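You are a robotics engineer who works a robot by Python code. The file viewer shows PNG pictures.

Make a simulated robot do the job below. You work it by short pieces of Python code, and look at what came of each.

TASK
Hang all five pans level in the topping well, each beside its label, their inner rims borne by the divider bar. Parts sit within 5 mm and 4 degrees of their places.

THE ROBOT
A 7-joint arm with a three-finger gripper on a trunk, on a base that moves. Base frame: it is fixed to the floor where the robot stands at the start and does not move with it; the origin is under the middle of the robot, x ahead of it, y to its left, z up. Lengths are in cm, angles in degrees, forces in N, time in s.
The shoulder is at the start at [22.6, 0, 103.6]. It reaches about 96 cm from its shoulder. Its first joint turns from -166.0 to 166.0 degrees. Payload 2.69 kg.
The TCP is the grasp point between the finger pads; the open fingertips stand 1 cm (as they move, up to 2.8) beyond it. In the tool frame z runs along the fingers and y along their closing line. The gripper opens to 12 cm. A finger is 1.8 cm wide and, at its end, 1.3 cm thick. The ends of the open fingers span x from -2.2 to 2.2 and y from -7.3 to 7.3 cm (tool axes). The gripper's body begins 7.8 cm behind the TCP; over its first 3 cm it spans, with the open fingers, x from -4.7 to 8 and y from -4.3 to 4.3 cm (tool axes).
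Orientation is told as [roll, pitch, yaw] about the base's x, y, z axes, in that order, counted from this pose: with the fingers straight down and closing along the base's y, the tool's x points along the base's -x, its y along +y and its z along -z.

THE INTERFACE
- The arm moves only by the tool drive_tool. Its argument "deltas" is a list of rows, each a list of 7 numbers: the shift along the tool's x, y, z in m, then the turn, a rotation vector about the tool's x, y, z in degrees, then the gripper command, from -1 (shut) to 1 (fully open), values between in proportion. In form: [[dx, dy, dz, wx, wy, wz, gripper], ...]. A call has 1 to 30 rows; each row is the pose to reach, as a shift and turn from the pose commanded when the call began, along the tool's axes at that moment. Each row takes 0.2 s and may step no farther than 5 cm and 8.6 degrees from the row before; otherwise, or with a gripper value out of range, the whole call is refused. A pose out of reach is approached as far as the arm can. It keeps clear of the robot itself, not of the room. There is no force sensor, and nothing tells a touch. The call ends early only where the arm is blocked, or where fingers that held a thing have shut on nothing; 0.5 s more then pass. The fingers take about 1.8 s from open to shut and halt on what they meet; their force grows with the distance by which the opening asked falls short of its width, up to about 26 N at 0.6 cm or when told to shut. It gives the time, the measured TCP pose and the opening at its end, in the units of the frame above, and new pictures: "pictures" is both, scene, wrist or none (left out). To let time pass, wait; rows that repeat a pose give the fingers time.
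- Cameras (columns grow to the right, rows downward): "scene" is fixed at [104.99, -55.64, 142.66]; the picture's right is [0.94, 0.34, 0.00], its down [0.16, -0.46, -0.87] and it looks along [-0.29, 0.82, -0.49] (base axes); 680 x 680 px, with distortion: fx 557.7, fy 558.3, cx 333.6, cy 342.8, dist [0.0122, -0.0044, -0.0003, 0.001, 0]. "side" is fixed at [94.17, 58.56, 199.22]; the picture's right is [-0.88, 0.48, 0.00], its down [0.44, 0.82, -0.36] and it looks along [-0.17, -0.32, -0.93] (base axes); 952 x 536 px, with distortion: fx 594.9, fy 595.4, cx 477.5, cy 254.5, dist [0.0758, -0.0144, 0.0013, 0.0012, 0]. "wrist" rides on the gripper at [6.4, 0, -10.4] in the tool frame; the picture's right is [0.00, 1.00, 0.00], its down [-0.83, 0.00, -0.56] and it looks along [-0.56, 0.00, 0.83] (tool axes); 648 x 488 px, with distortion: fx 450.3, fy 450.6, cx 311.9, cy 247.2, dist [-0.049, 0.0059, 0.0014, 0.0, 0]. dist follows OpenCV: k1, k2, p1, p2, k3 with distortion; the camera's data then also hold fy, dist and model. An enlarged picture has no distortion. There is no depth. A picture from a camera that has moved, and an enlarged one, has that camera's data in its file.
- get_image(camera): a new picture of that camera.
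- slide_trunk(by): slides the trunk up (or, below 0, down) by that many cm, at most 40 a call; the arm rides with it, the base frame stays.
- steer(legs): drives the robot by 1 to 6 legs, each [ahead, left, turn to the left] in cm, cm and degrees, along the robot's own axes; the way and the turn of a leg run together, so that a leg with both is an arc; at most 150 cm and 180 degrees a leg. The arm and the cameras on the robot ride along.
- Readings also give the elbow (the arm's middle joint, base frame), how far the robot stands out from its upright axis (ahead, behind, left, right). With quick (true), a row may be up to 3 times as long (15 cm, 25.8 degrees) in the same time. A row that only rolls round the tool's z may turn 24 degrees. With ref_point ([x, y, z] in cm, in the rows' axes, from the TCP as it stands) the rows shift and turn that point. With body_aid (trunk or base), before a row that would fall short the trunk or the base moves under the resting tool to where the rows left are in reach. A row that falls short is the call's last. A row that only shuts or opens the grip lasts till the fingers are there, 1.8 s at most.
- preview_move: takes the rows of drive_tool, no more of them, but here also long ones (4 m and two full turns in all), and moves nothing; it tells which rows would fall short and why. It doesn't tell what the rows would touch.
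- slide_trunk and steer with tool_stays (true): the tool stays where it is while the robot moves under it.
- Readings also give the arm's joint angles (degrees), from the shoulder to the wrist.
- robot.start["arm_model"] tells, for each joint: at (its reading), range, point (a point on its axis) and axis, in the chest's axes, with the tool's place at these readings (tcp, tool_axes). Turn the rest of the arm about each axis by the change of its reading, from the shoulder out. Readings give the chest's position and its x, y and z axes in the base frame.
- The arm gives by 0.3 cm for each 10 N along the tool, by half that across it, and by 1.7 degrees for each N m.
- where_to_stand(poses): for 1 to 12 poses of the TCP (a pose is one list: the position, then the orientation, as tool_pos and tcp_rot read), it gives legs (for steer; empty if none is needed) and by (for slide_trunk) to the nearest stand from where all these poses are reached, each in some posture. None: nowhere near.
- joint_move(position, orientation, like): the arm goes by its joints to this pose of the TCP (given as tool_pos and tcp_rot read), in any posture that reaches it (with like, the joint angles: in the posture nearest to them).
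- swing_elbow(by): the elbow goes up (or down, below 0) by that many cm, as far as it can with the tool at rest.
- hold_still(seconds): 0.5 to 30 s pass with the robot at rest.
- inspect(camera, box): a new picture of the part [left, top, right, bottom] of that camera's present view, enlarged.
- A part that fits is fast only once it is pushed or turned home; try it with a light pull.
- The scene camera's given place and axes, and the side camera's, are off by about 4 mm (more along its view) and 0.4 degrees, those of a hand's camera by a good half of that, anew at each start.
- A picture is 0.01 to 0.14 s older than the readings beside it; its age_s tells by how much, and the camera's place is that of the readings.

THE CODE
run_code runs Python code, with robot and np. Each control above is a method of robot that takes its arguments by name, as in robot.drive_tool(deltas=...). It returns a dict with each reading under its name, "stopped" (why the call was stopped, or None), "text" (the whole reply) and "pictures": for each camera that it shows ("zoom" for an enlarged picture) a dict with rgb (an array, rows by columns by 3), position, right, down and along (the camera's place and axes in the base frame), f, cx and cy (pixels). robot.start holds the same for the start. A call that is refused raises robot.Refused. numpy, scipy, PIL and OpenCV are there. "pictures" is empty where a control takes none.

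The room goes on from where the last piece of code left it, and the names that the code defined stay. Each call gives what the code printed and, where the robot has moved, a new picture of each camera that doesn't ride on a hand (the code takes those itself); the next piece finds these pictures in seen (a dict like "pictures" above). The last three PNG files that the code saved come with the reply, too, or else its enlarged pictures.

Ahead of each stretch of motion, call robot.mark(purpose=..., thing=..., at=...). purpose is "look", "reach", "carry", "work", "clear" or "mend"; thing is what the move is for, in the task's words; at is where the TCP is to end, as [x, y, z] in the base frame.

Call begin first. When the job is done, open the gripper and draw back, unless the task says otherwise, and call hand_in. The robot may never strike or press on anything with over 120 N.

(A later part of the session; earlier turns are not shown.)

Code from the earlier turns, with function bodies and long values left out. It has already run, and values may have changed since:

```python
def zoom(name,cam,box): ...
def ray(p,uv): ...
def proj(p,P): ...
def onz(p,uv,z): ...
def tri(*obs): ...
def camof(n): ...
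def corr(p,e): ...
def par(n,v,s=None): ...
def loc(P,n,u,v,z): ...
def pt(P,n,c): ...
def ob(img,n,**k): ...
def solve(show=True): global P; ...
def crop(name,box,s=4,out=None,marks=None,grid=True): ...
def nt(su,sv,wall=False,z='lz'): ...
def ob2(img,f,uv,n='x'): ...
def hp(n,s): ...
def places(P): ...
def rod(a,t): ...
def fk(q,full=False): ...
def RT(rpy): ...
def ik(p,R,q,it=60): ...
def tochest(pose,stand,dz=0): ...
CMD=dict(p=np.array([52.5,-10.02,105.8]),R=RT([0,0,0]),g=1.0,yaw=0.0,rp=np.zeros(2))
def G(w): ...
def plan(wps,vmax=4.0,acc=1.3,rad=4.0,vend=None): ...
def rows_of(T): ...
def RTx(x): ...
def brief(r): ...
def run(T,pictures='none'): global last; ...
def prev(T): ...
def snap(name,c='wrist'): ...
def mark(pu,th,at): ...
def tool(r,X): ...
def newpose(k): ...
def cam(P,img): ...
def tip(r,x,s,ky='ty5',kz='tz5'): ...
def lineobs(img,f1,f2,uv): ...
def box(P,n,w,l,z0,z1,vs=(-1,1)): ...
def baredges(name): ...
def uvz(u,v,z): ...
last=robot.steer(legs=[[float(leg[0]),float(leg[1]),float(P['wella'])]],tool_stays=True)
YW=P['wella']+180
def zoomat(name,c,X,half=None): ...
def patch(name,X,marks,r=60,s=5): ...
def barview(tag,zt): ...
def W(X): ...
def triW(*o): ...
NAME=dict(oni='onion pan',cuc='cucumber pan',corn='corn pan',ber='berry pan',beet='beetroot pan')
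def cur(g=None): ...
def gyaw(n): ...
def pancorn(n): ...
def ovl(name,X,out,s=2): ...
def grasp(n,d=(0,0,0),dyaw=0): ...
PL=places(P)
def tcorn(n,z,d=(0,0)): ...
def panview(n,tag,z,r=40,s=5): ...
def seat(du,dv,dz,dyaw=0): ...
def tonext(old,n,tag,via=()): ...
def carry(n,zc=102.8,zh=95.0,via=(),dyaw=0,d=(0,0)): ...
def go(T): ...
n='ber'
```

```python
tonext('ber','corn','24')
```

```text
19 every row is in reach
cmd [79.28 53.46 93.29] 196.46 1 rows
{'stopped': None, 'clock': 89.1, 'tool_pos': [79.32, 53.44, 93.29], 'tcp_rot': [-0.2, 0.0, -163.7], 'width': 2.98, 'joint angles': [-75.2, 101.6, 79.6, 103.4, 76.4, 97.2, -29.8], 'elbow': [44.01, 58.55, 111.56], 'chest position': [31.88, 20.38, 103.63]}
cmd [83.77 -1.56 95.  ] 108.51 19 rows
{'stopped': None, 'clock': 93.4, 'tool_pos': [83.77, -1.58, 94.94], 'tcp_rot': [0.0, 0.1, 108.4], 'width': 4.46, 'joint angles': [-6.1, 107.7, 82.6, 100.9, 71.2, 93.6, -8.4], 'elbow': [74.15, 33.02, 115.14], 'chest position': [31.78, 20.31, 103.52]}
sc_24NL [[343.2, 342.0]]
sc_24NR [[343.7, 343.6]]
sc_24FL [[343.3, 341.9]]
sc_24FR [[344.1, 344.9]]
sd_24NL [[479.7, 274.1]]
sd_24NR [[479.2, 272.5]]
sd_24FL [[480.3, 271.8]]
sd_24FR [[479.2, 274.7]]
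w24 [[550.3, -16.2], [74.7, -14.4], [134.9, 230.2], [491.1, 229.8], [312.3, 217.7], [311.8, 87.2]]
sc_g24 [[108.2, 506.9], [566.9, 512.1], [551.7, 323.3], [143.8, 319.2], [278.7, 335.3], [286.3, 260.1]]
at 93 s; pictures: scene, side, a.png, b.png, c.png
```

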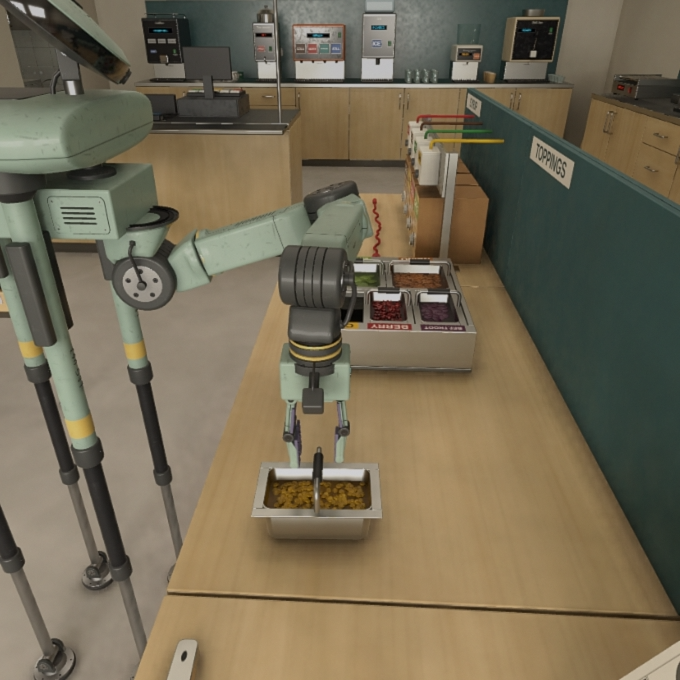

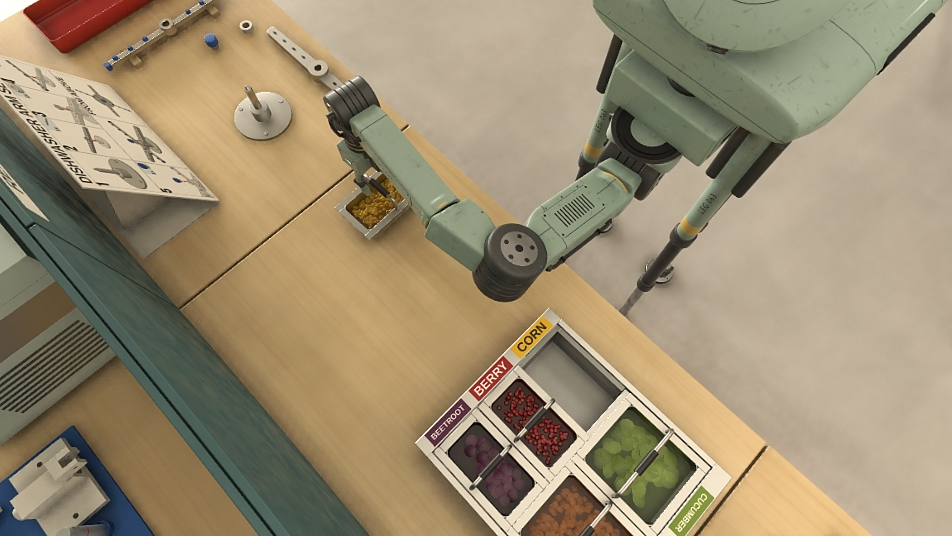

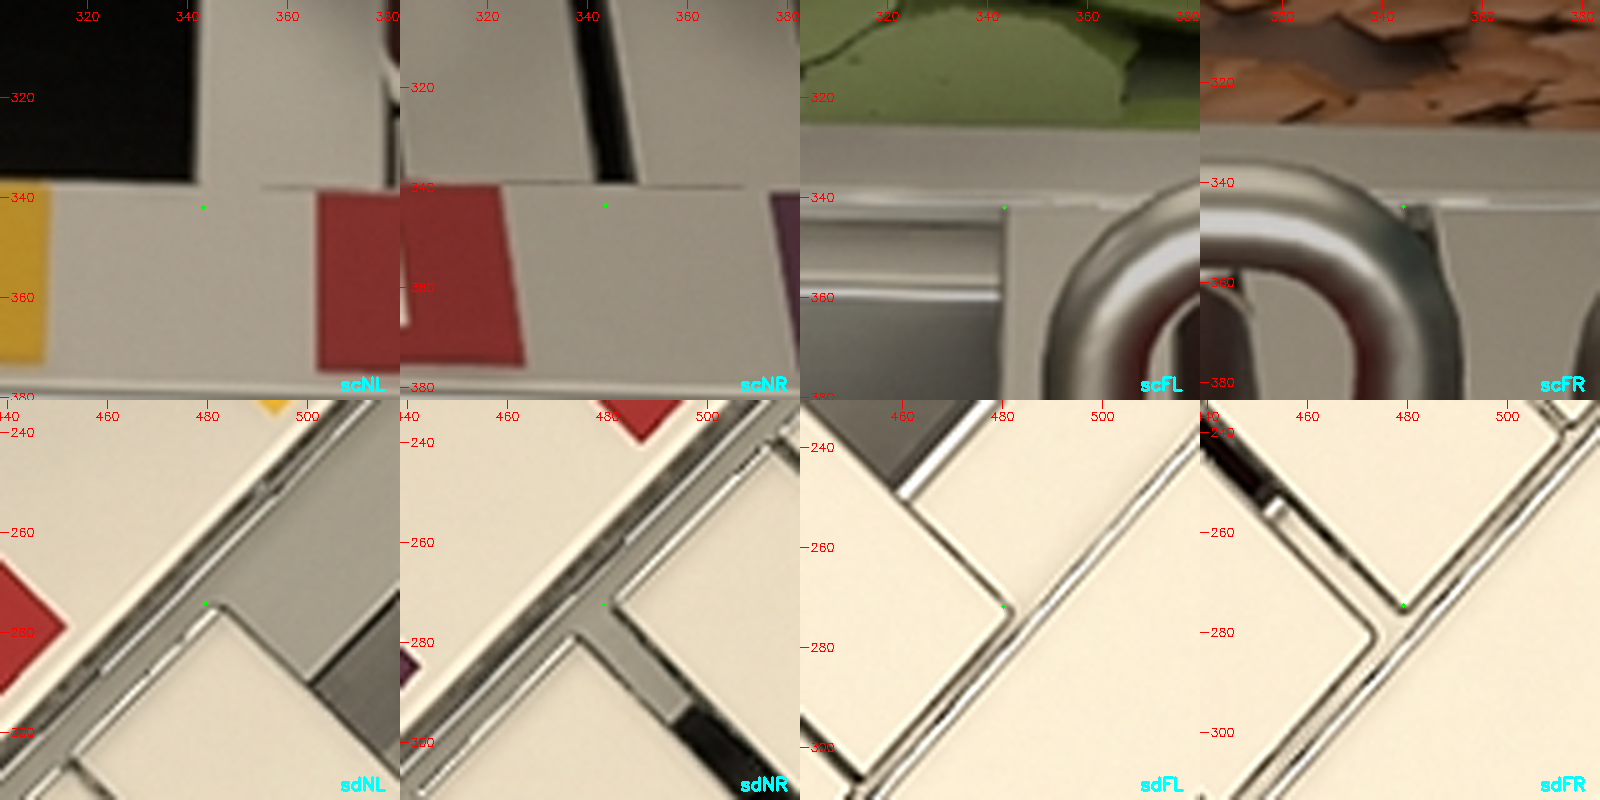

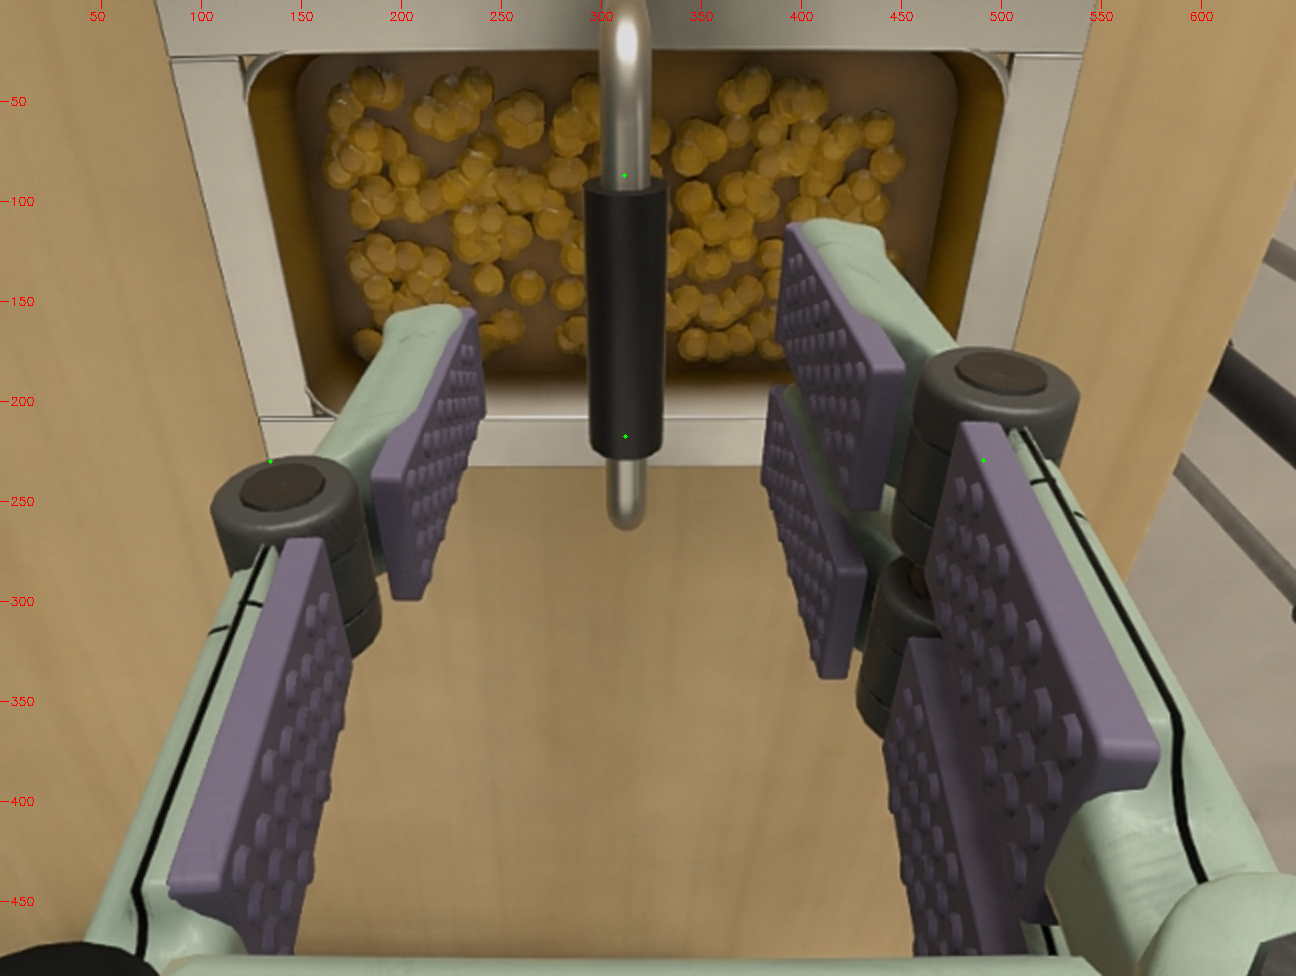

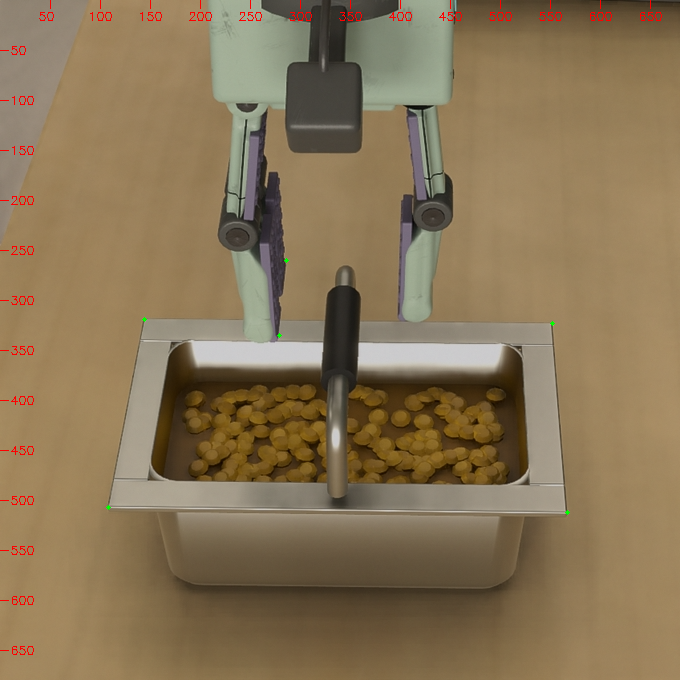

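```python
n='corn'
grasp(n,uvz(.02,.2,0),0)
assert 1.15<last['width']<1.5
mark('carry',NAME[n],loc(P,'well',*PL[n],93.2))
T=carry(n,zc=102.4,d=(.02,-.02),dyaw=.2,via=[(uvz(80.2,7,102.4),YW,-1)]);print(len(T))
go(T)
snap('w25');zoom('sc_o25','scene',[290,230,480,370]);panview(n,'o25',90.83)
```

```text
cmd [83.73 -1.37 90.6 ] 108.51 7 rows
{'stopped': None, 'clock': 95.8, 'tool_pos': [83.52, -1.49, 90.41], 'tcp_rot': [0.0, 0.0, 108.4], 'width': 1.33, 'joint angles': [-6.6, 104.8, 86.2, 103.7, 74.7, 90.0, -9.4], 'elbow': [74.69, 33.42, 112.81], 'chest position': [31.78, 20.31, 103.52]}
30
30 every row is in reach
cmd [68.92 50.38 95.  ] 196.51 30 rows
{'stopped': None, 'clock': 102.1, 'tool_pos': [68.88, 50.22, 94.83], 'tcp_rot': [0.0, 0.1, -163.5], 'width': 1.33, 'joint angles': [-91.7, 103.5, 73.4, 121.6, 69.7, 96.5, -33.0], 'elbow': [33.82, 57.22, 112.95], 'chest position': [31.87, 20.4, 103.66]}
sc_o25 3.58 times; it has an f, cx and cy of its own 1998.5 156.1 492.9 (680, 680, 3)
sc_o25NL [[342.2, 343.1]]
sc_o25NR [[341.7, 344.4]]
sc_o25FL [[342.0, 342.0]]
sc_o25FR [[342.1, 341.9]]
sd_o25NL [[479.5, 271.5]]
sd_o25NR [[479.0, 270.9]]
sd_o25FL [[480.9, 272.1]]
sd_o25FR [[480.1, 273.7]]
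at 102 s; pictures: scene, side, w25.png, sc_o25.png, a.png
```

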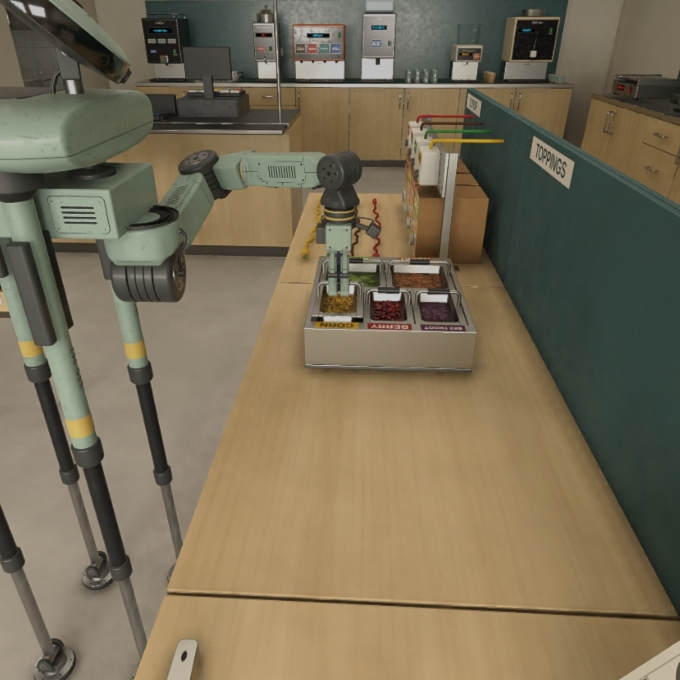

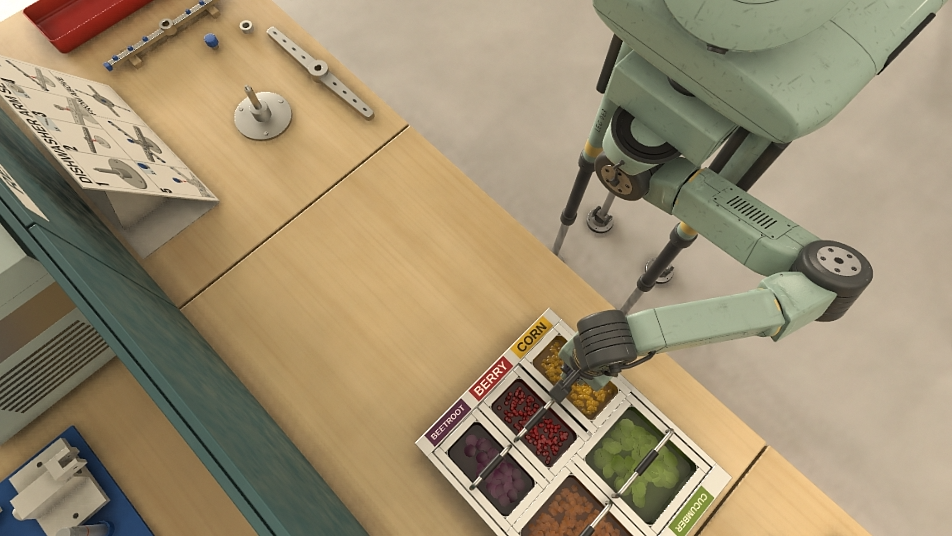

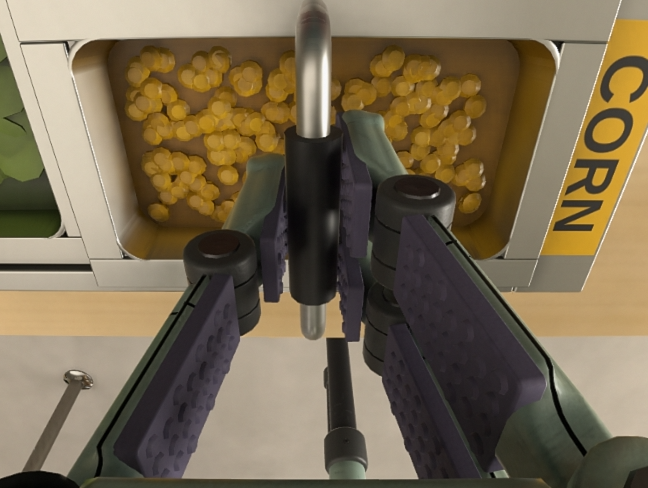

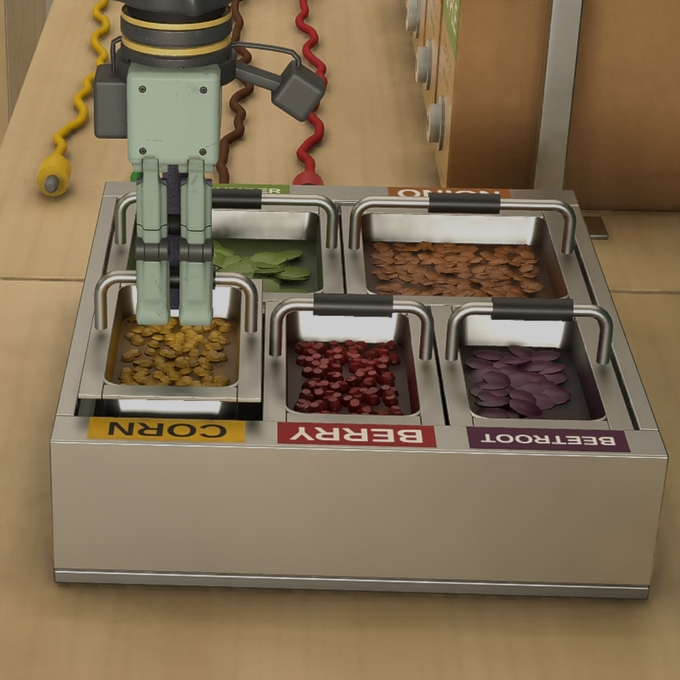

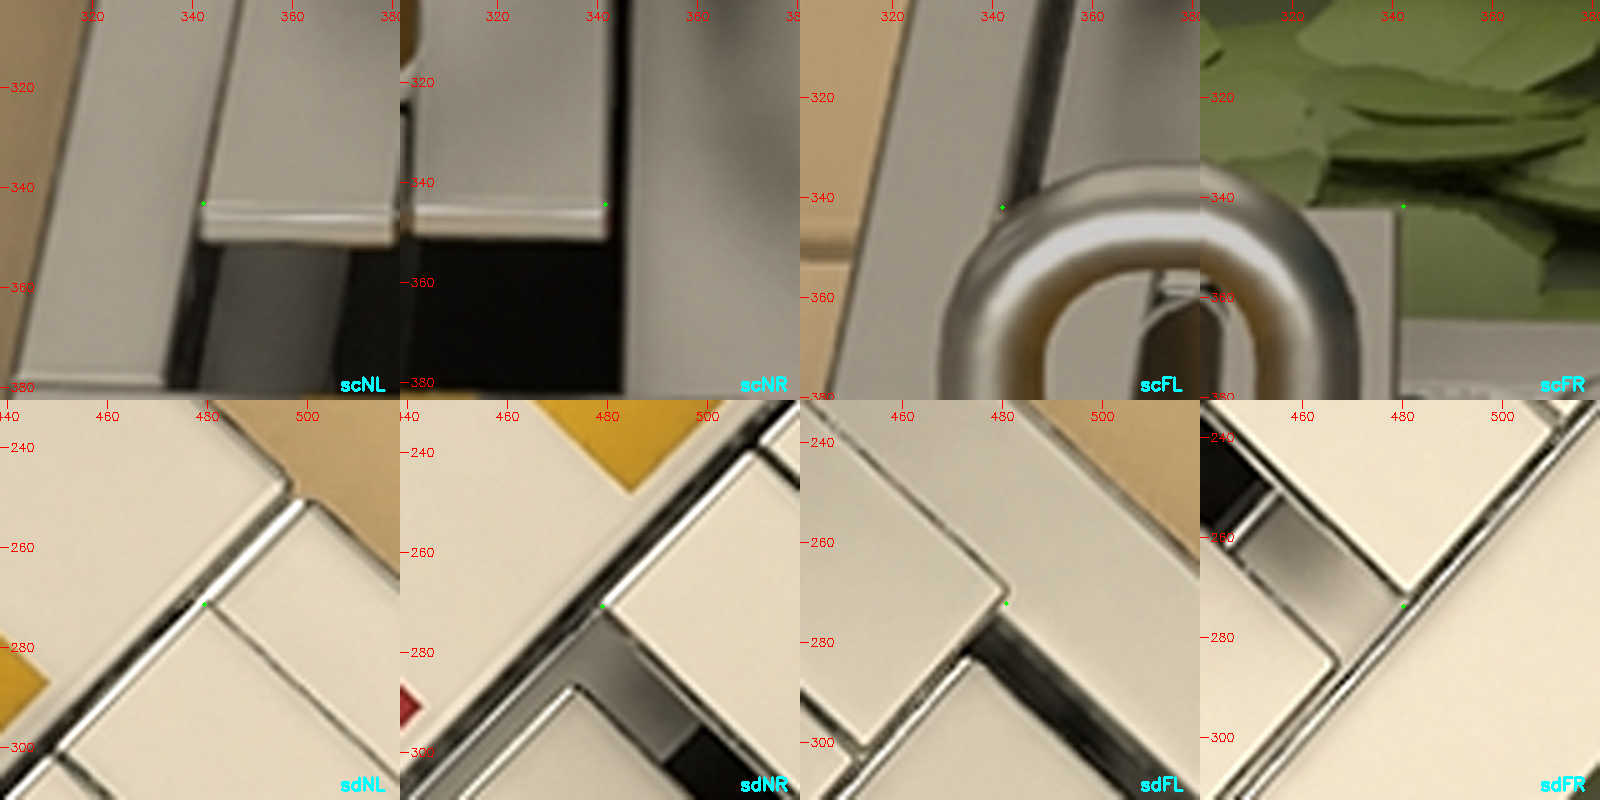

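```python
seat(.02,0,-1.69,-.08)
panview(n,'o26',89.18)
```

```text
cmd [68.94 50.39 93.31] 196.43 6 rows
{'stopped': None, 'clock': 103.6, 'tool_pos': [68.81, 50.52, 93.28], 'tcp_rot': [-0.1, 0.1, -163.5], 'width': 1.33, 'joint angles': [-91.8, 102.5, 75.3, 122.6, 71.5, 95.2, -33.3], 'elbow': [33.52, 57.57, 112.39], 'chest position': [31.86, 20.39, 103.66]}
sc_o26NL [[343.1, 343.5]]
sc_o26NR [[343.3, 341.8]]
sc_o26FL [[342.6, 341.9]]
sc_o26FR [[344.0, 341.8]]
sd_o26NL [[481.6, 272.9]]
sd_o26NR [[478.3, 272.5]]
sd_o26FL [[482.5, 271.4]]
sd_o26FR [[478.8, 272.7]]
at 104 s; pictures: scene, side, a.png
```

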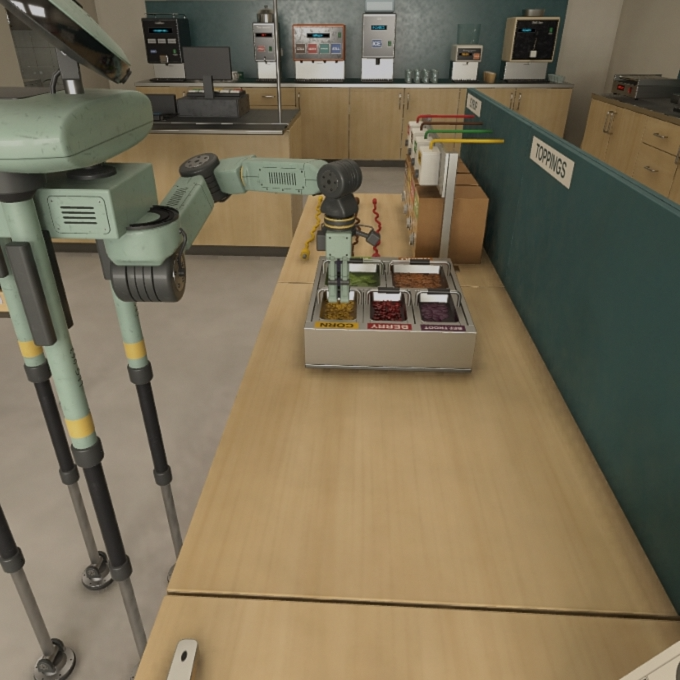

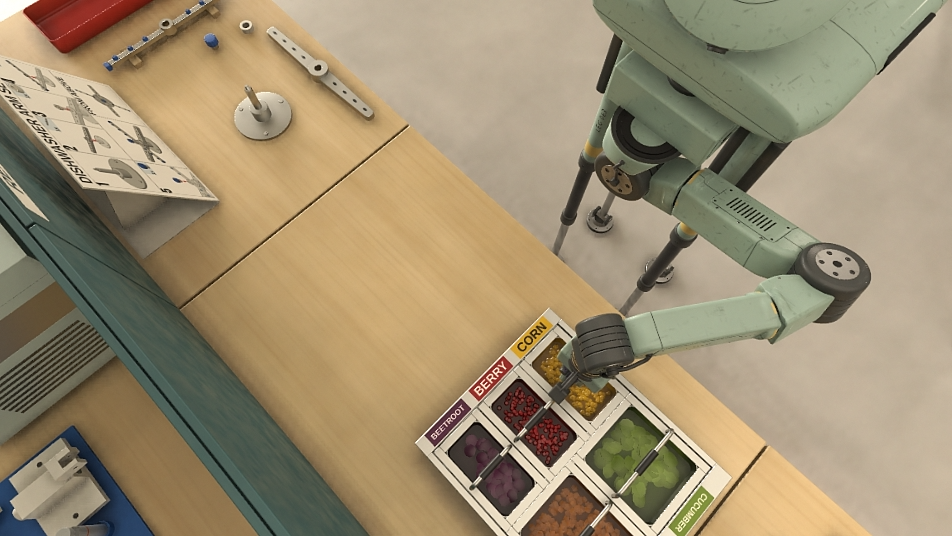

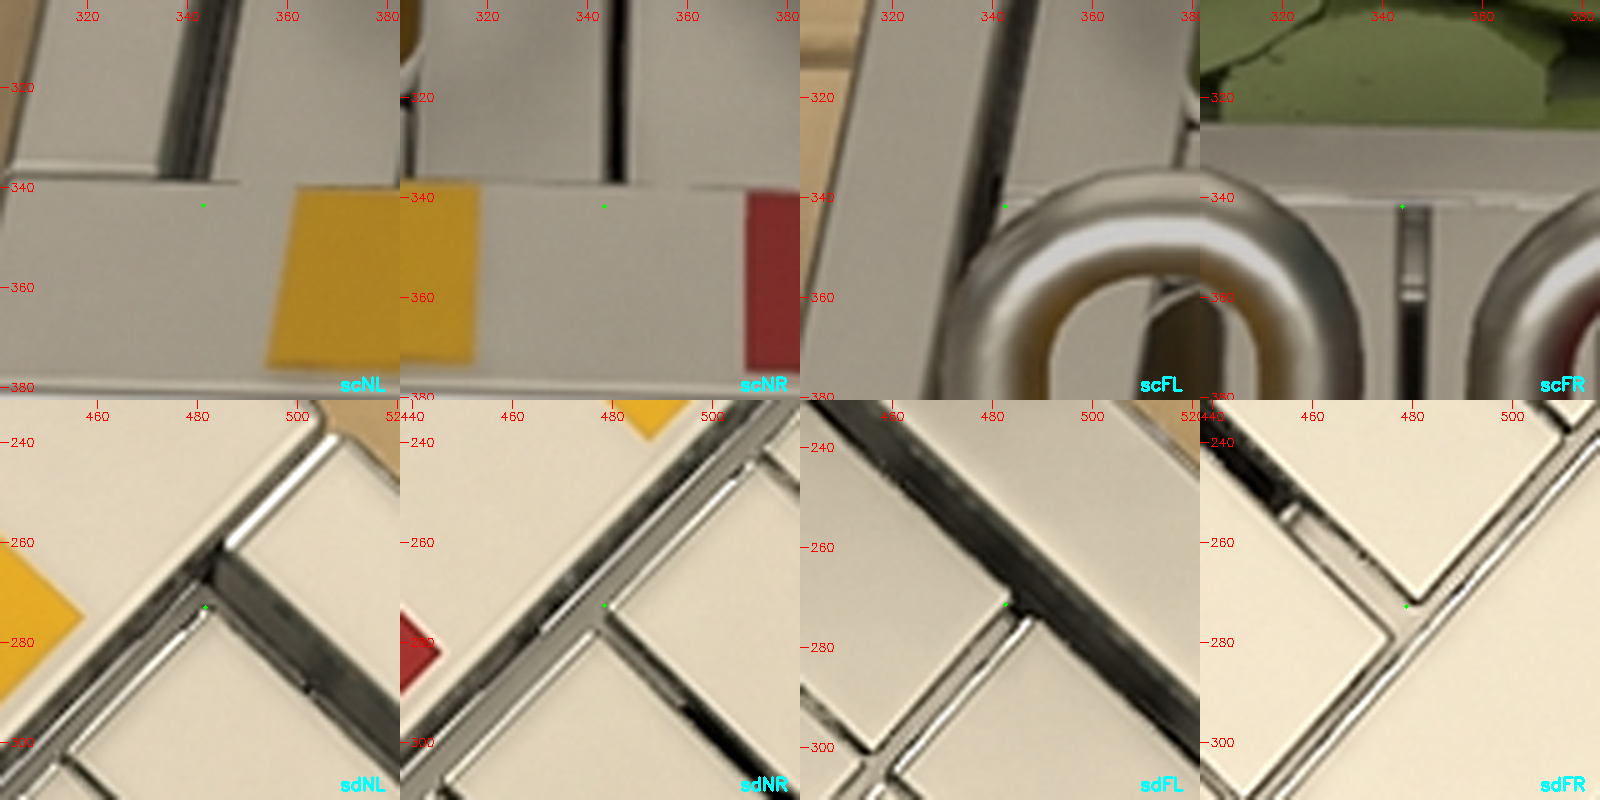

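```python
end=uvz(78,0,106)
c0=cur(G(3.0));save=CMD['g'];CMD['g']=G(3.0)
T=plan([(np.r_[CMD['p'][:2],104],CMD['yaw'],G(6)),(end,CMD['yaw'],1)],vmax=4.2,acc=1.0,rad=5)
CMD['g']=save
pv=robot.preview_move(deltas=rows_of(T));print(pv['text']);assert 'every row' in pv['text']
mark('clear',NAME[n],end)
run(np.r_[[c0],T])
panview('corn','f',89.18)
zoom('sc_fin','scene',[295,225,485,380]);zoom('sd_fin','side',[400,295,750,536]);
```

```text
every row is in reach
cmd [ 74.86  21.9  106.  ] 196.43 15 rows
{'stopped': None, 'clock': 107.5, 'tool_pos': [74.81, 21.81, 105.85], 'tcp_rot': [-0.2, 0.3, -163.8], 'width': 11.82, 'joint angles': [-51.5, 115.4, 59.6, 119.8, 52.7, 100.6, -78.6], 'elbow': [55.85, 51.4, 120.9], 'chest position': [31.84, 20.39, 103.65]}
sc_fNL [[343.1, 343.5]]
sc_fNR [[343.3, 341.8]]
sc_fFL [[342.6, 341.9]]
sc_fFR [[344.0, 341.8]]
sd_fNL [[481.6, 272.9]]
sd_fNR [[478.3, 272.5]]
sd_fFL [[482.5, 271.4]]
sd_fFR [[478.8, 272.7]]
sc_fin 3.58 times; it has an f, cx and cy of its own 1998.5 138.2 483.9 (680, 680, 3)
sd_fin 2.27 times; it has an f, cx and cy of its own 1349.7 259.7 -90.0 (537, 952, 3)
at 108 s; pictures: scene, side, a.png, sc_fin.png, sd_fin.png
```

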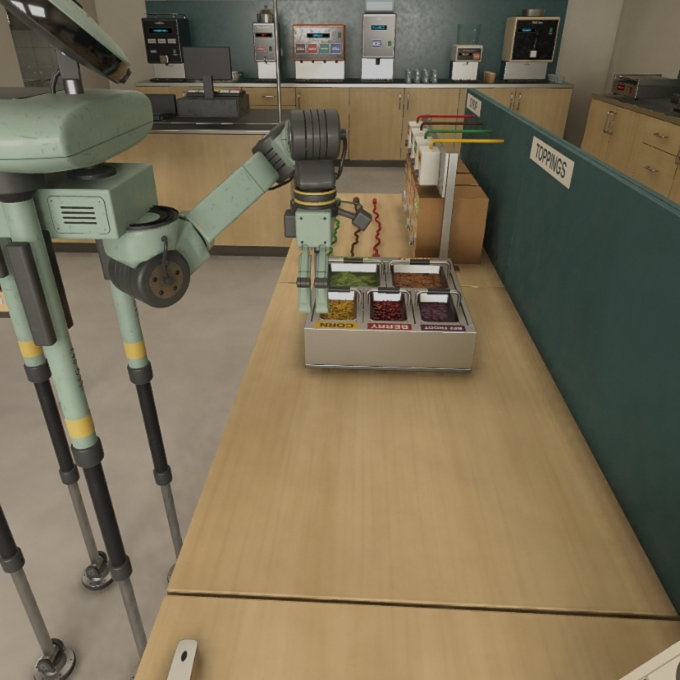

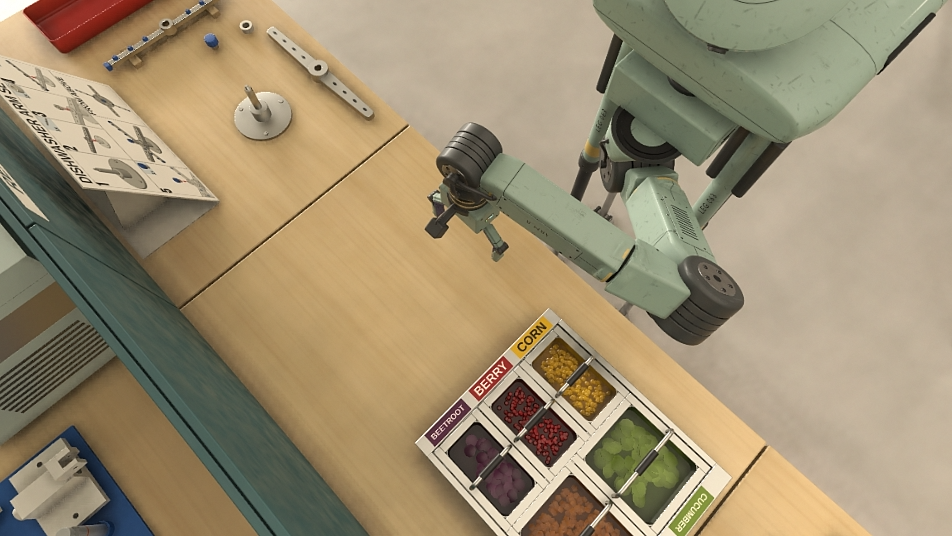

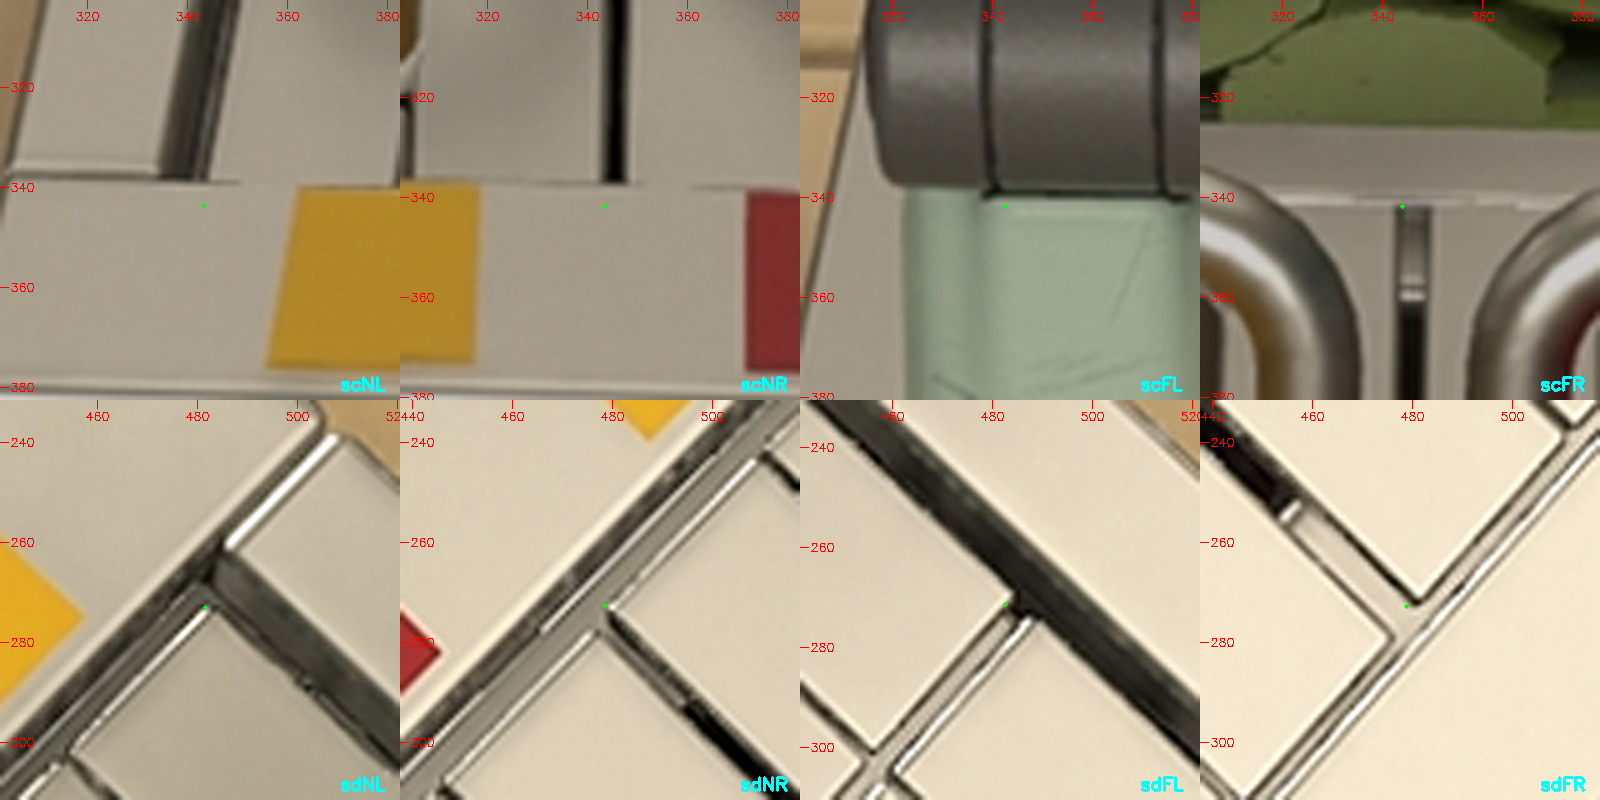

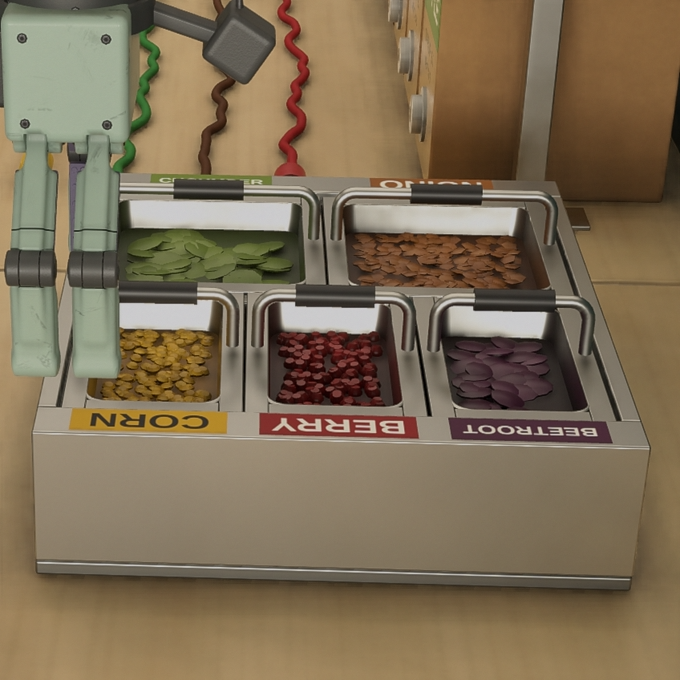

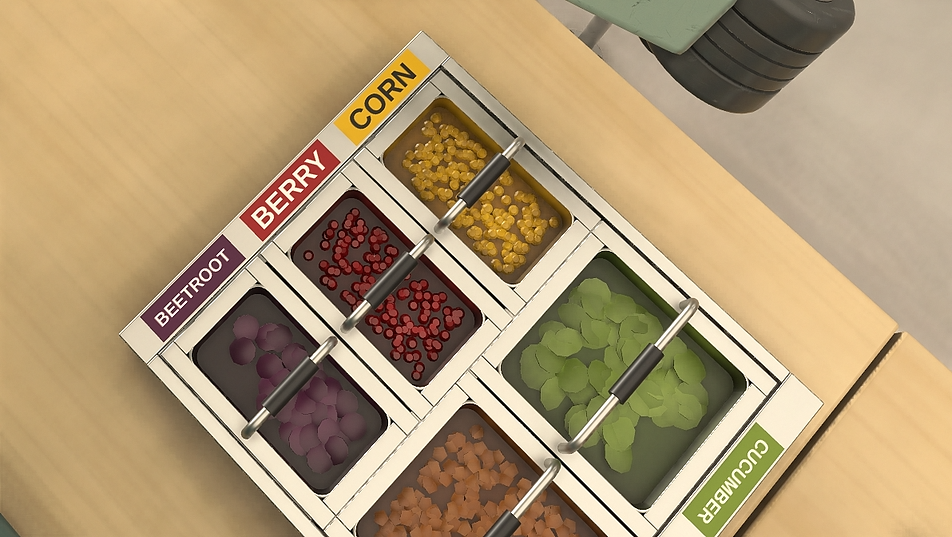

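Request:
hand_in()

```text
Handed in.
```

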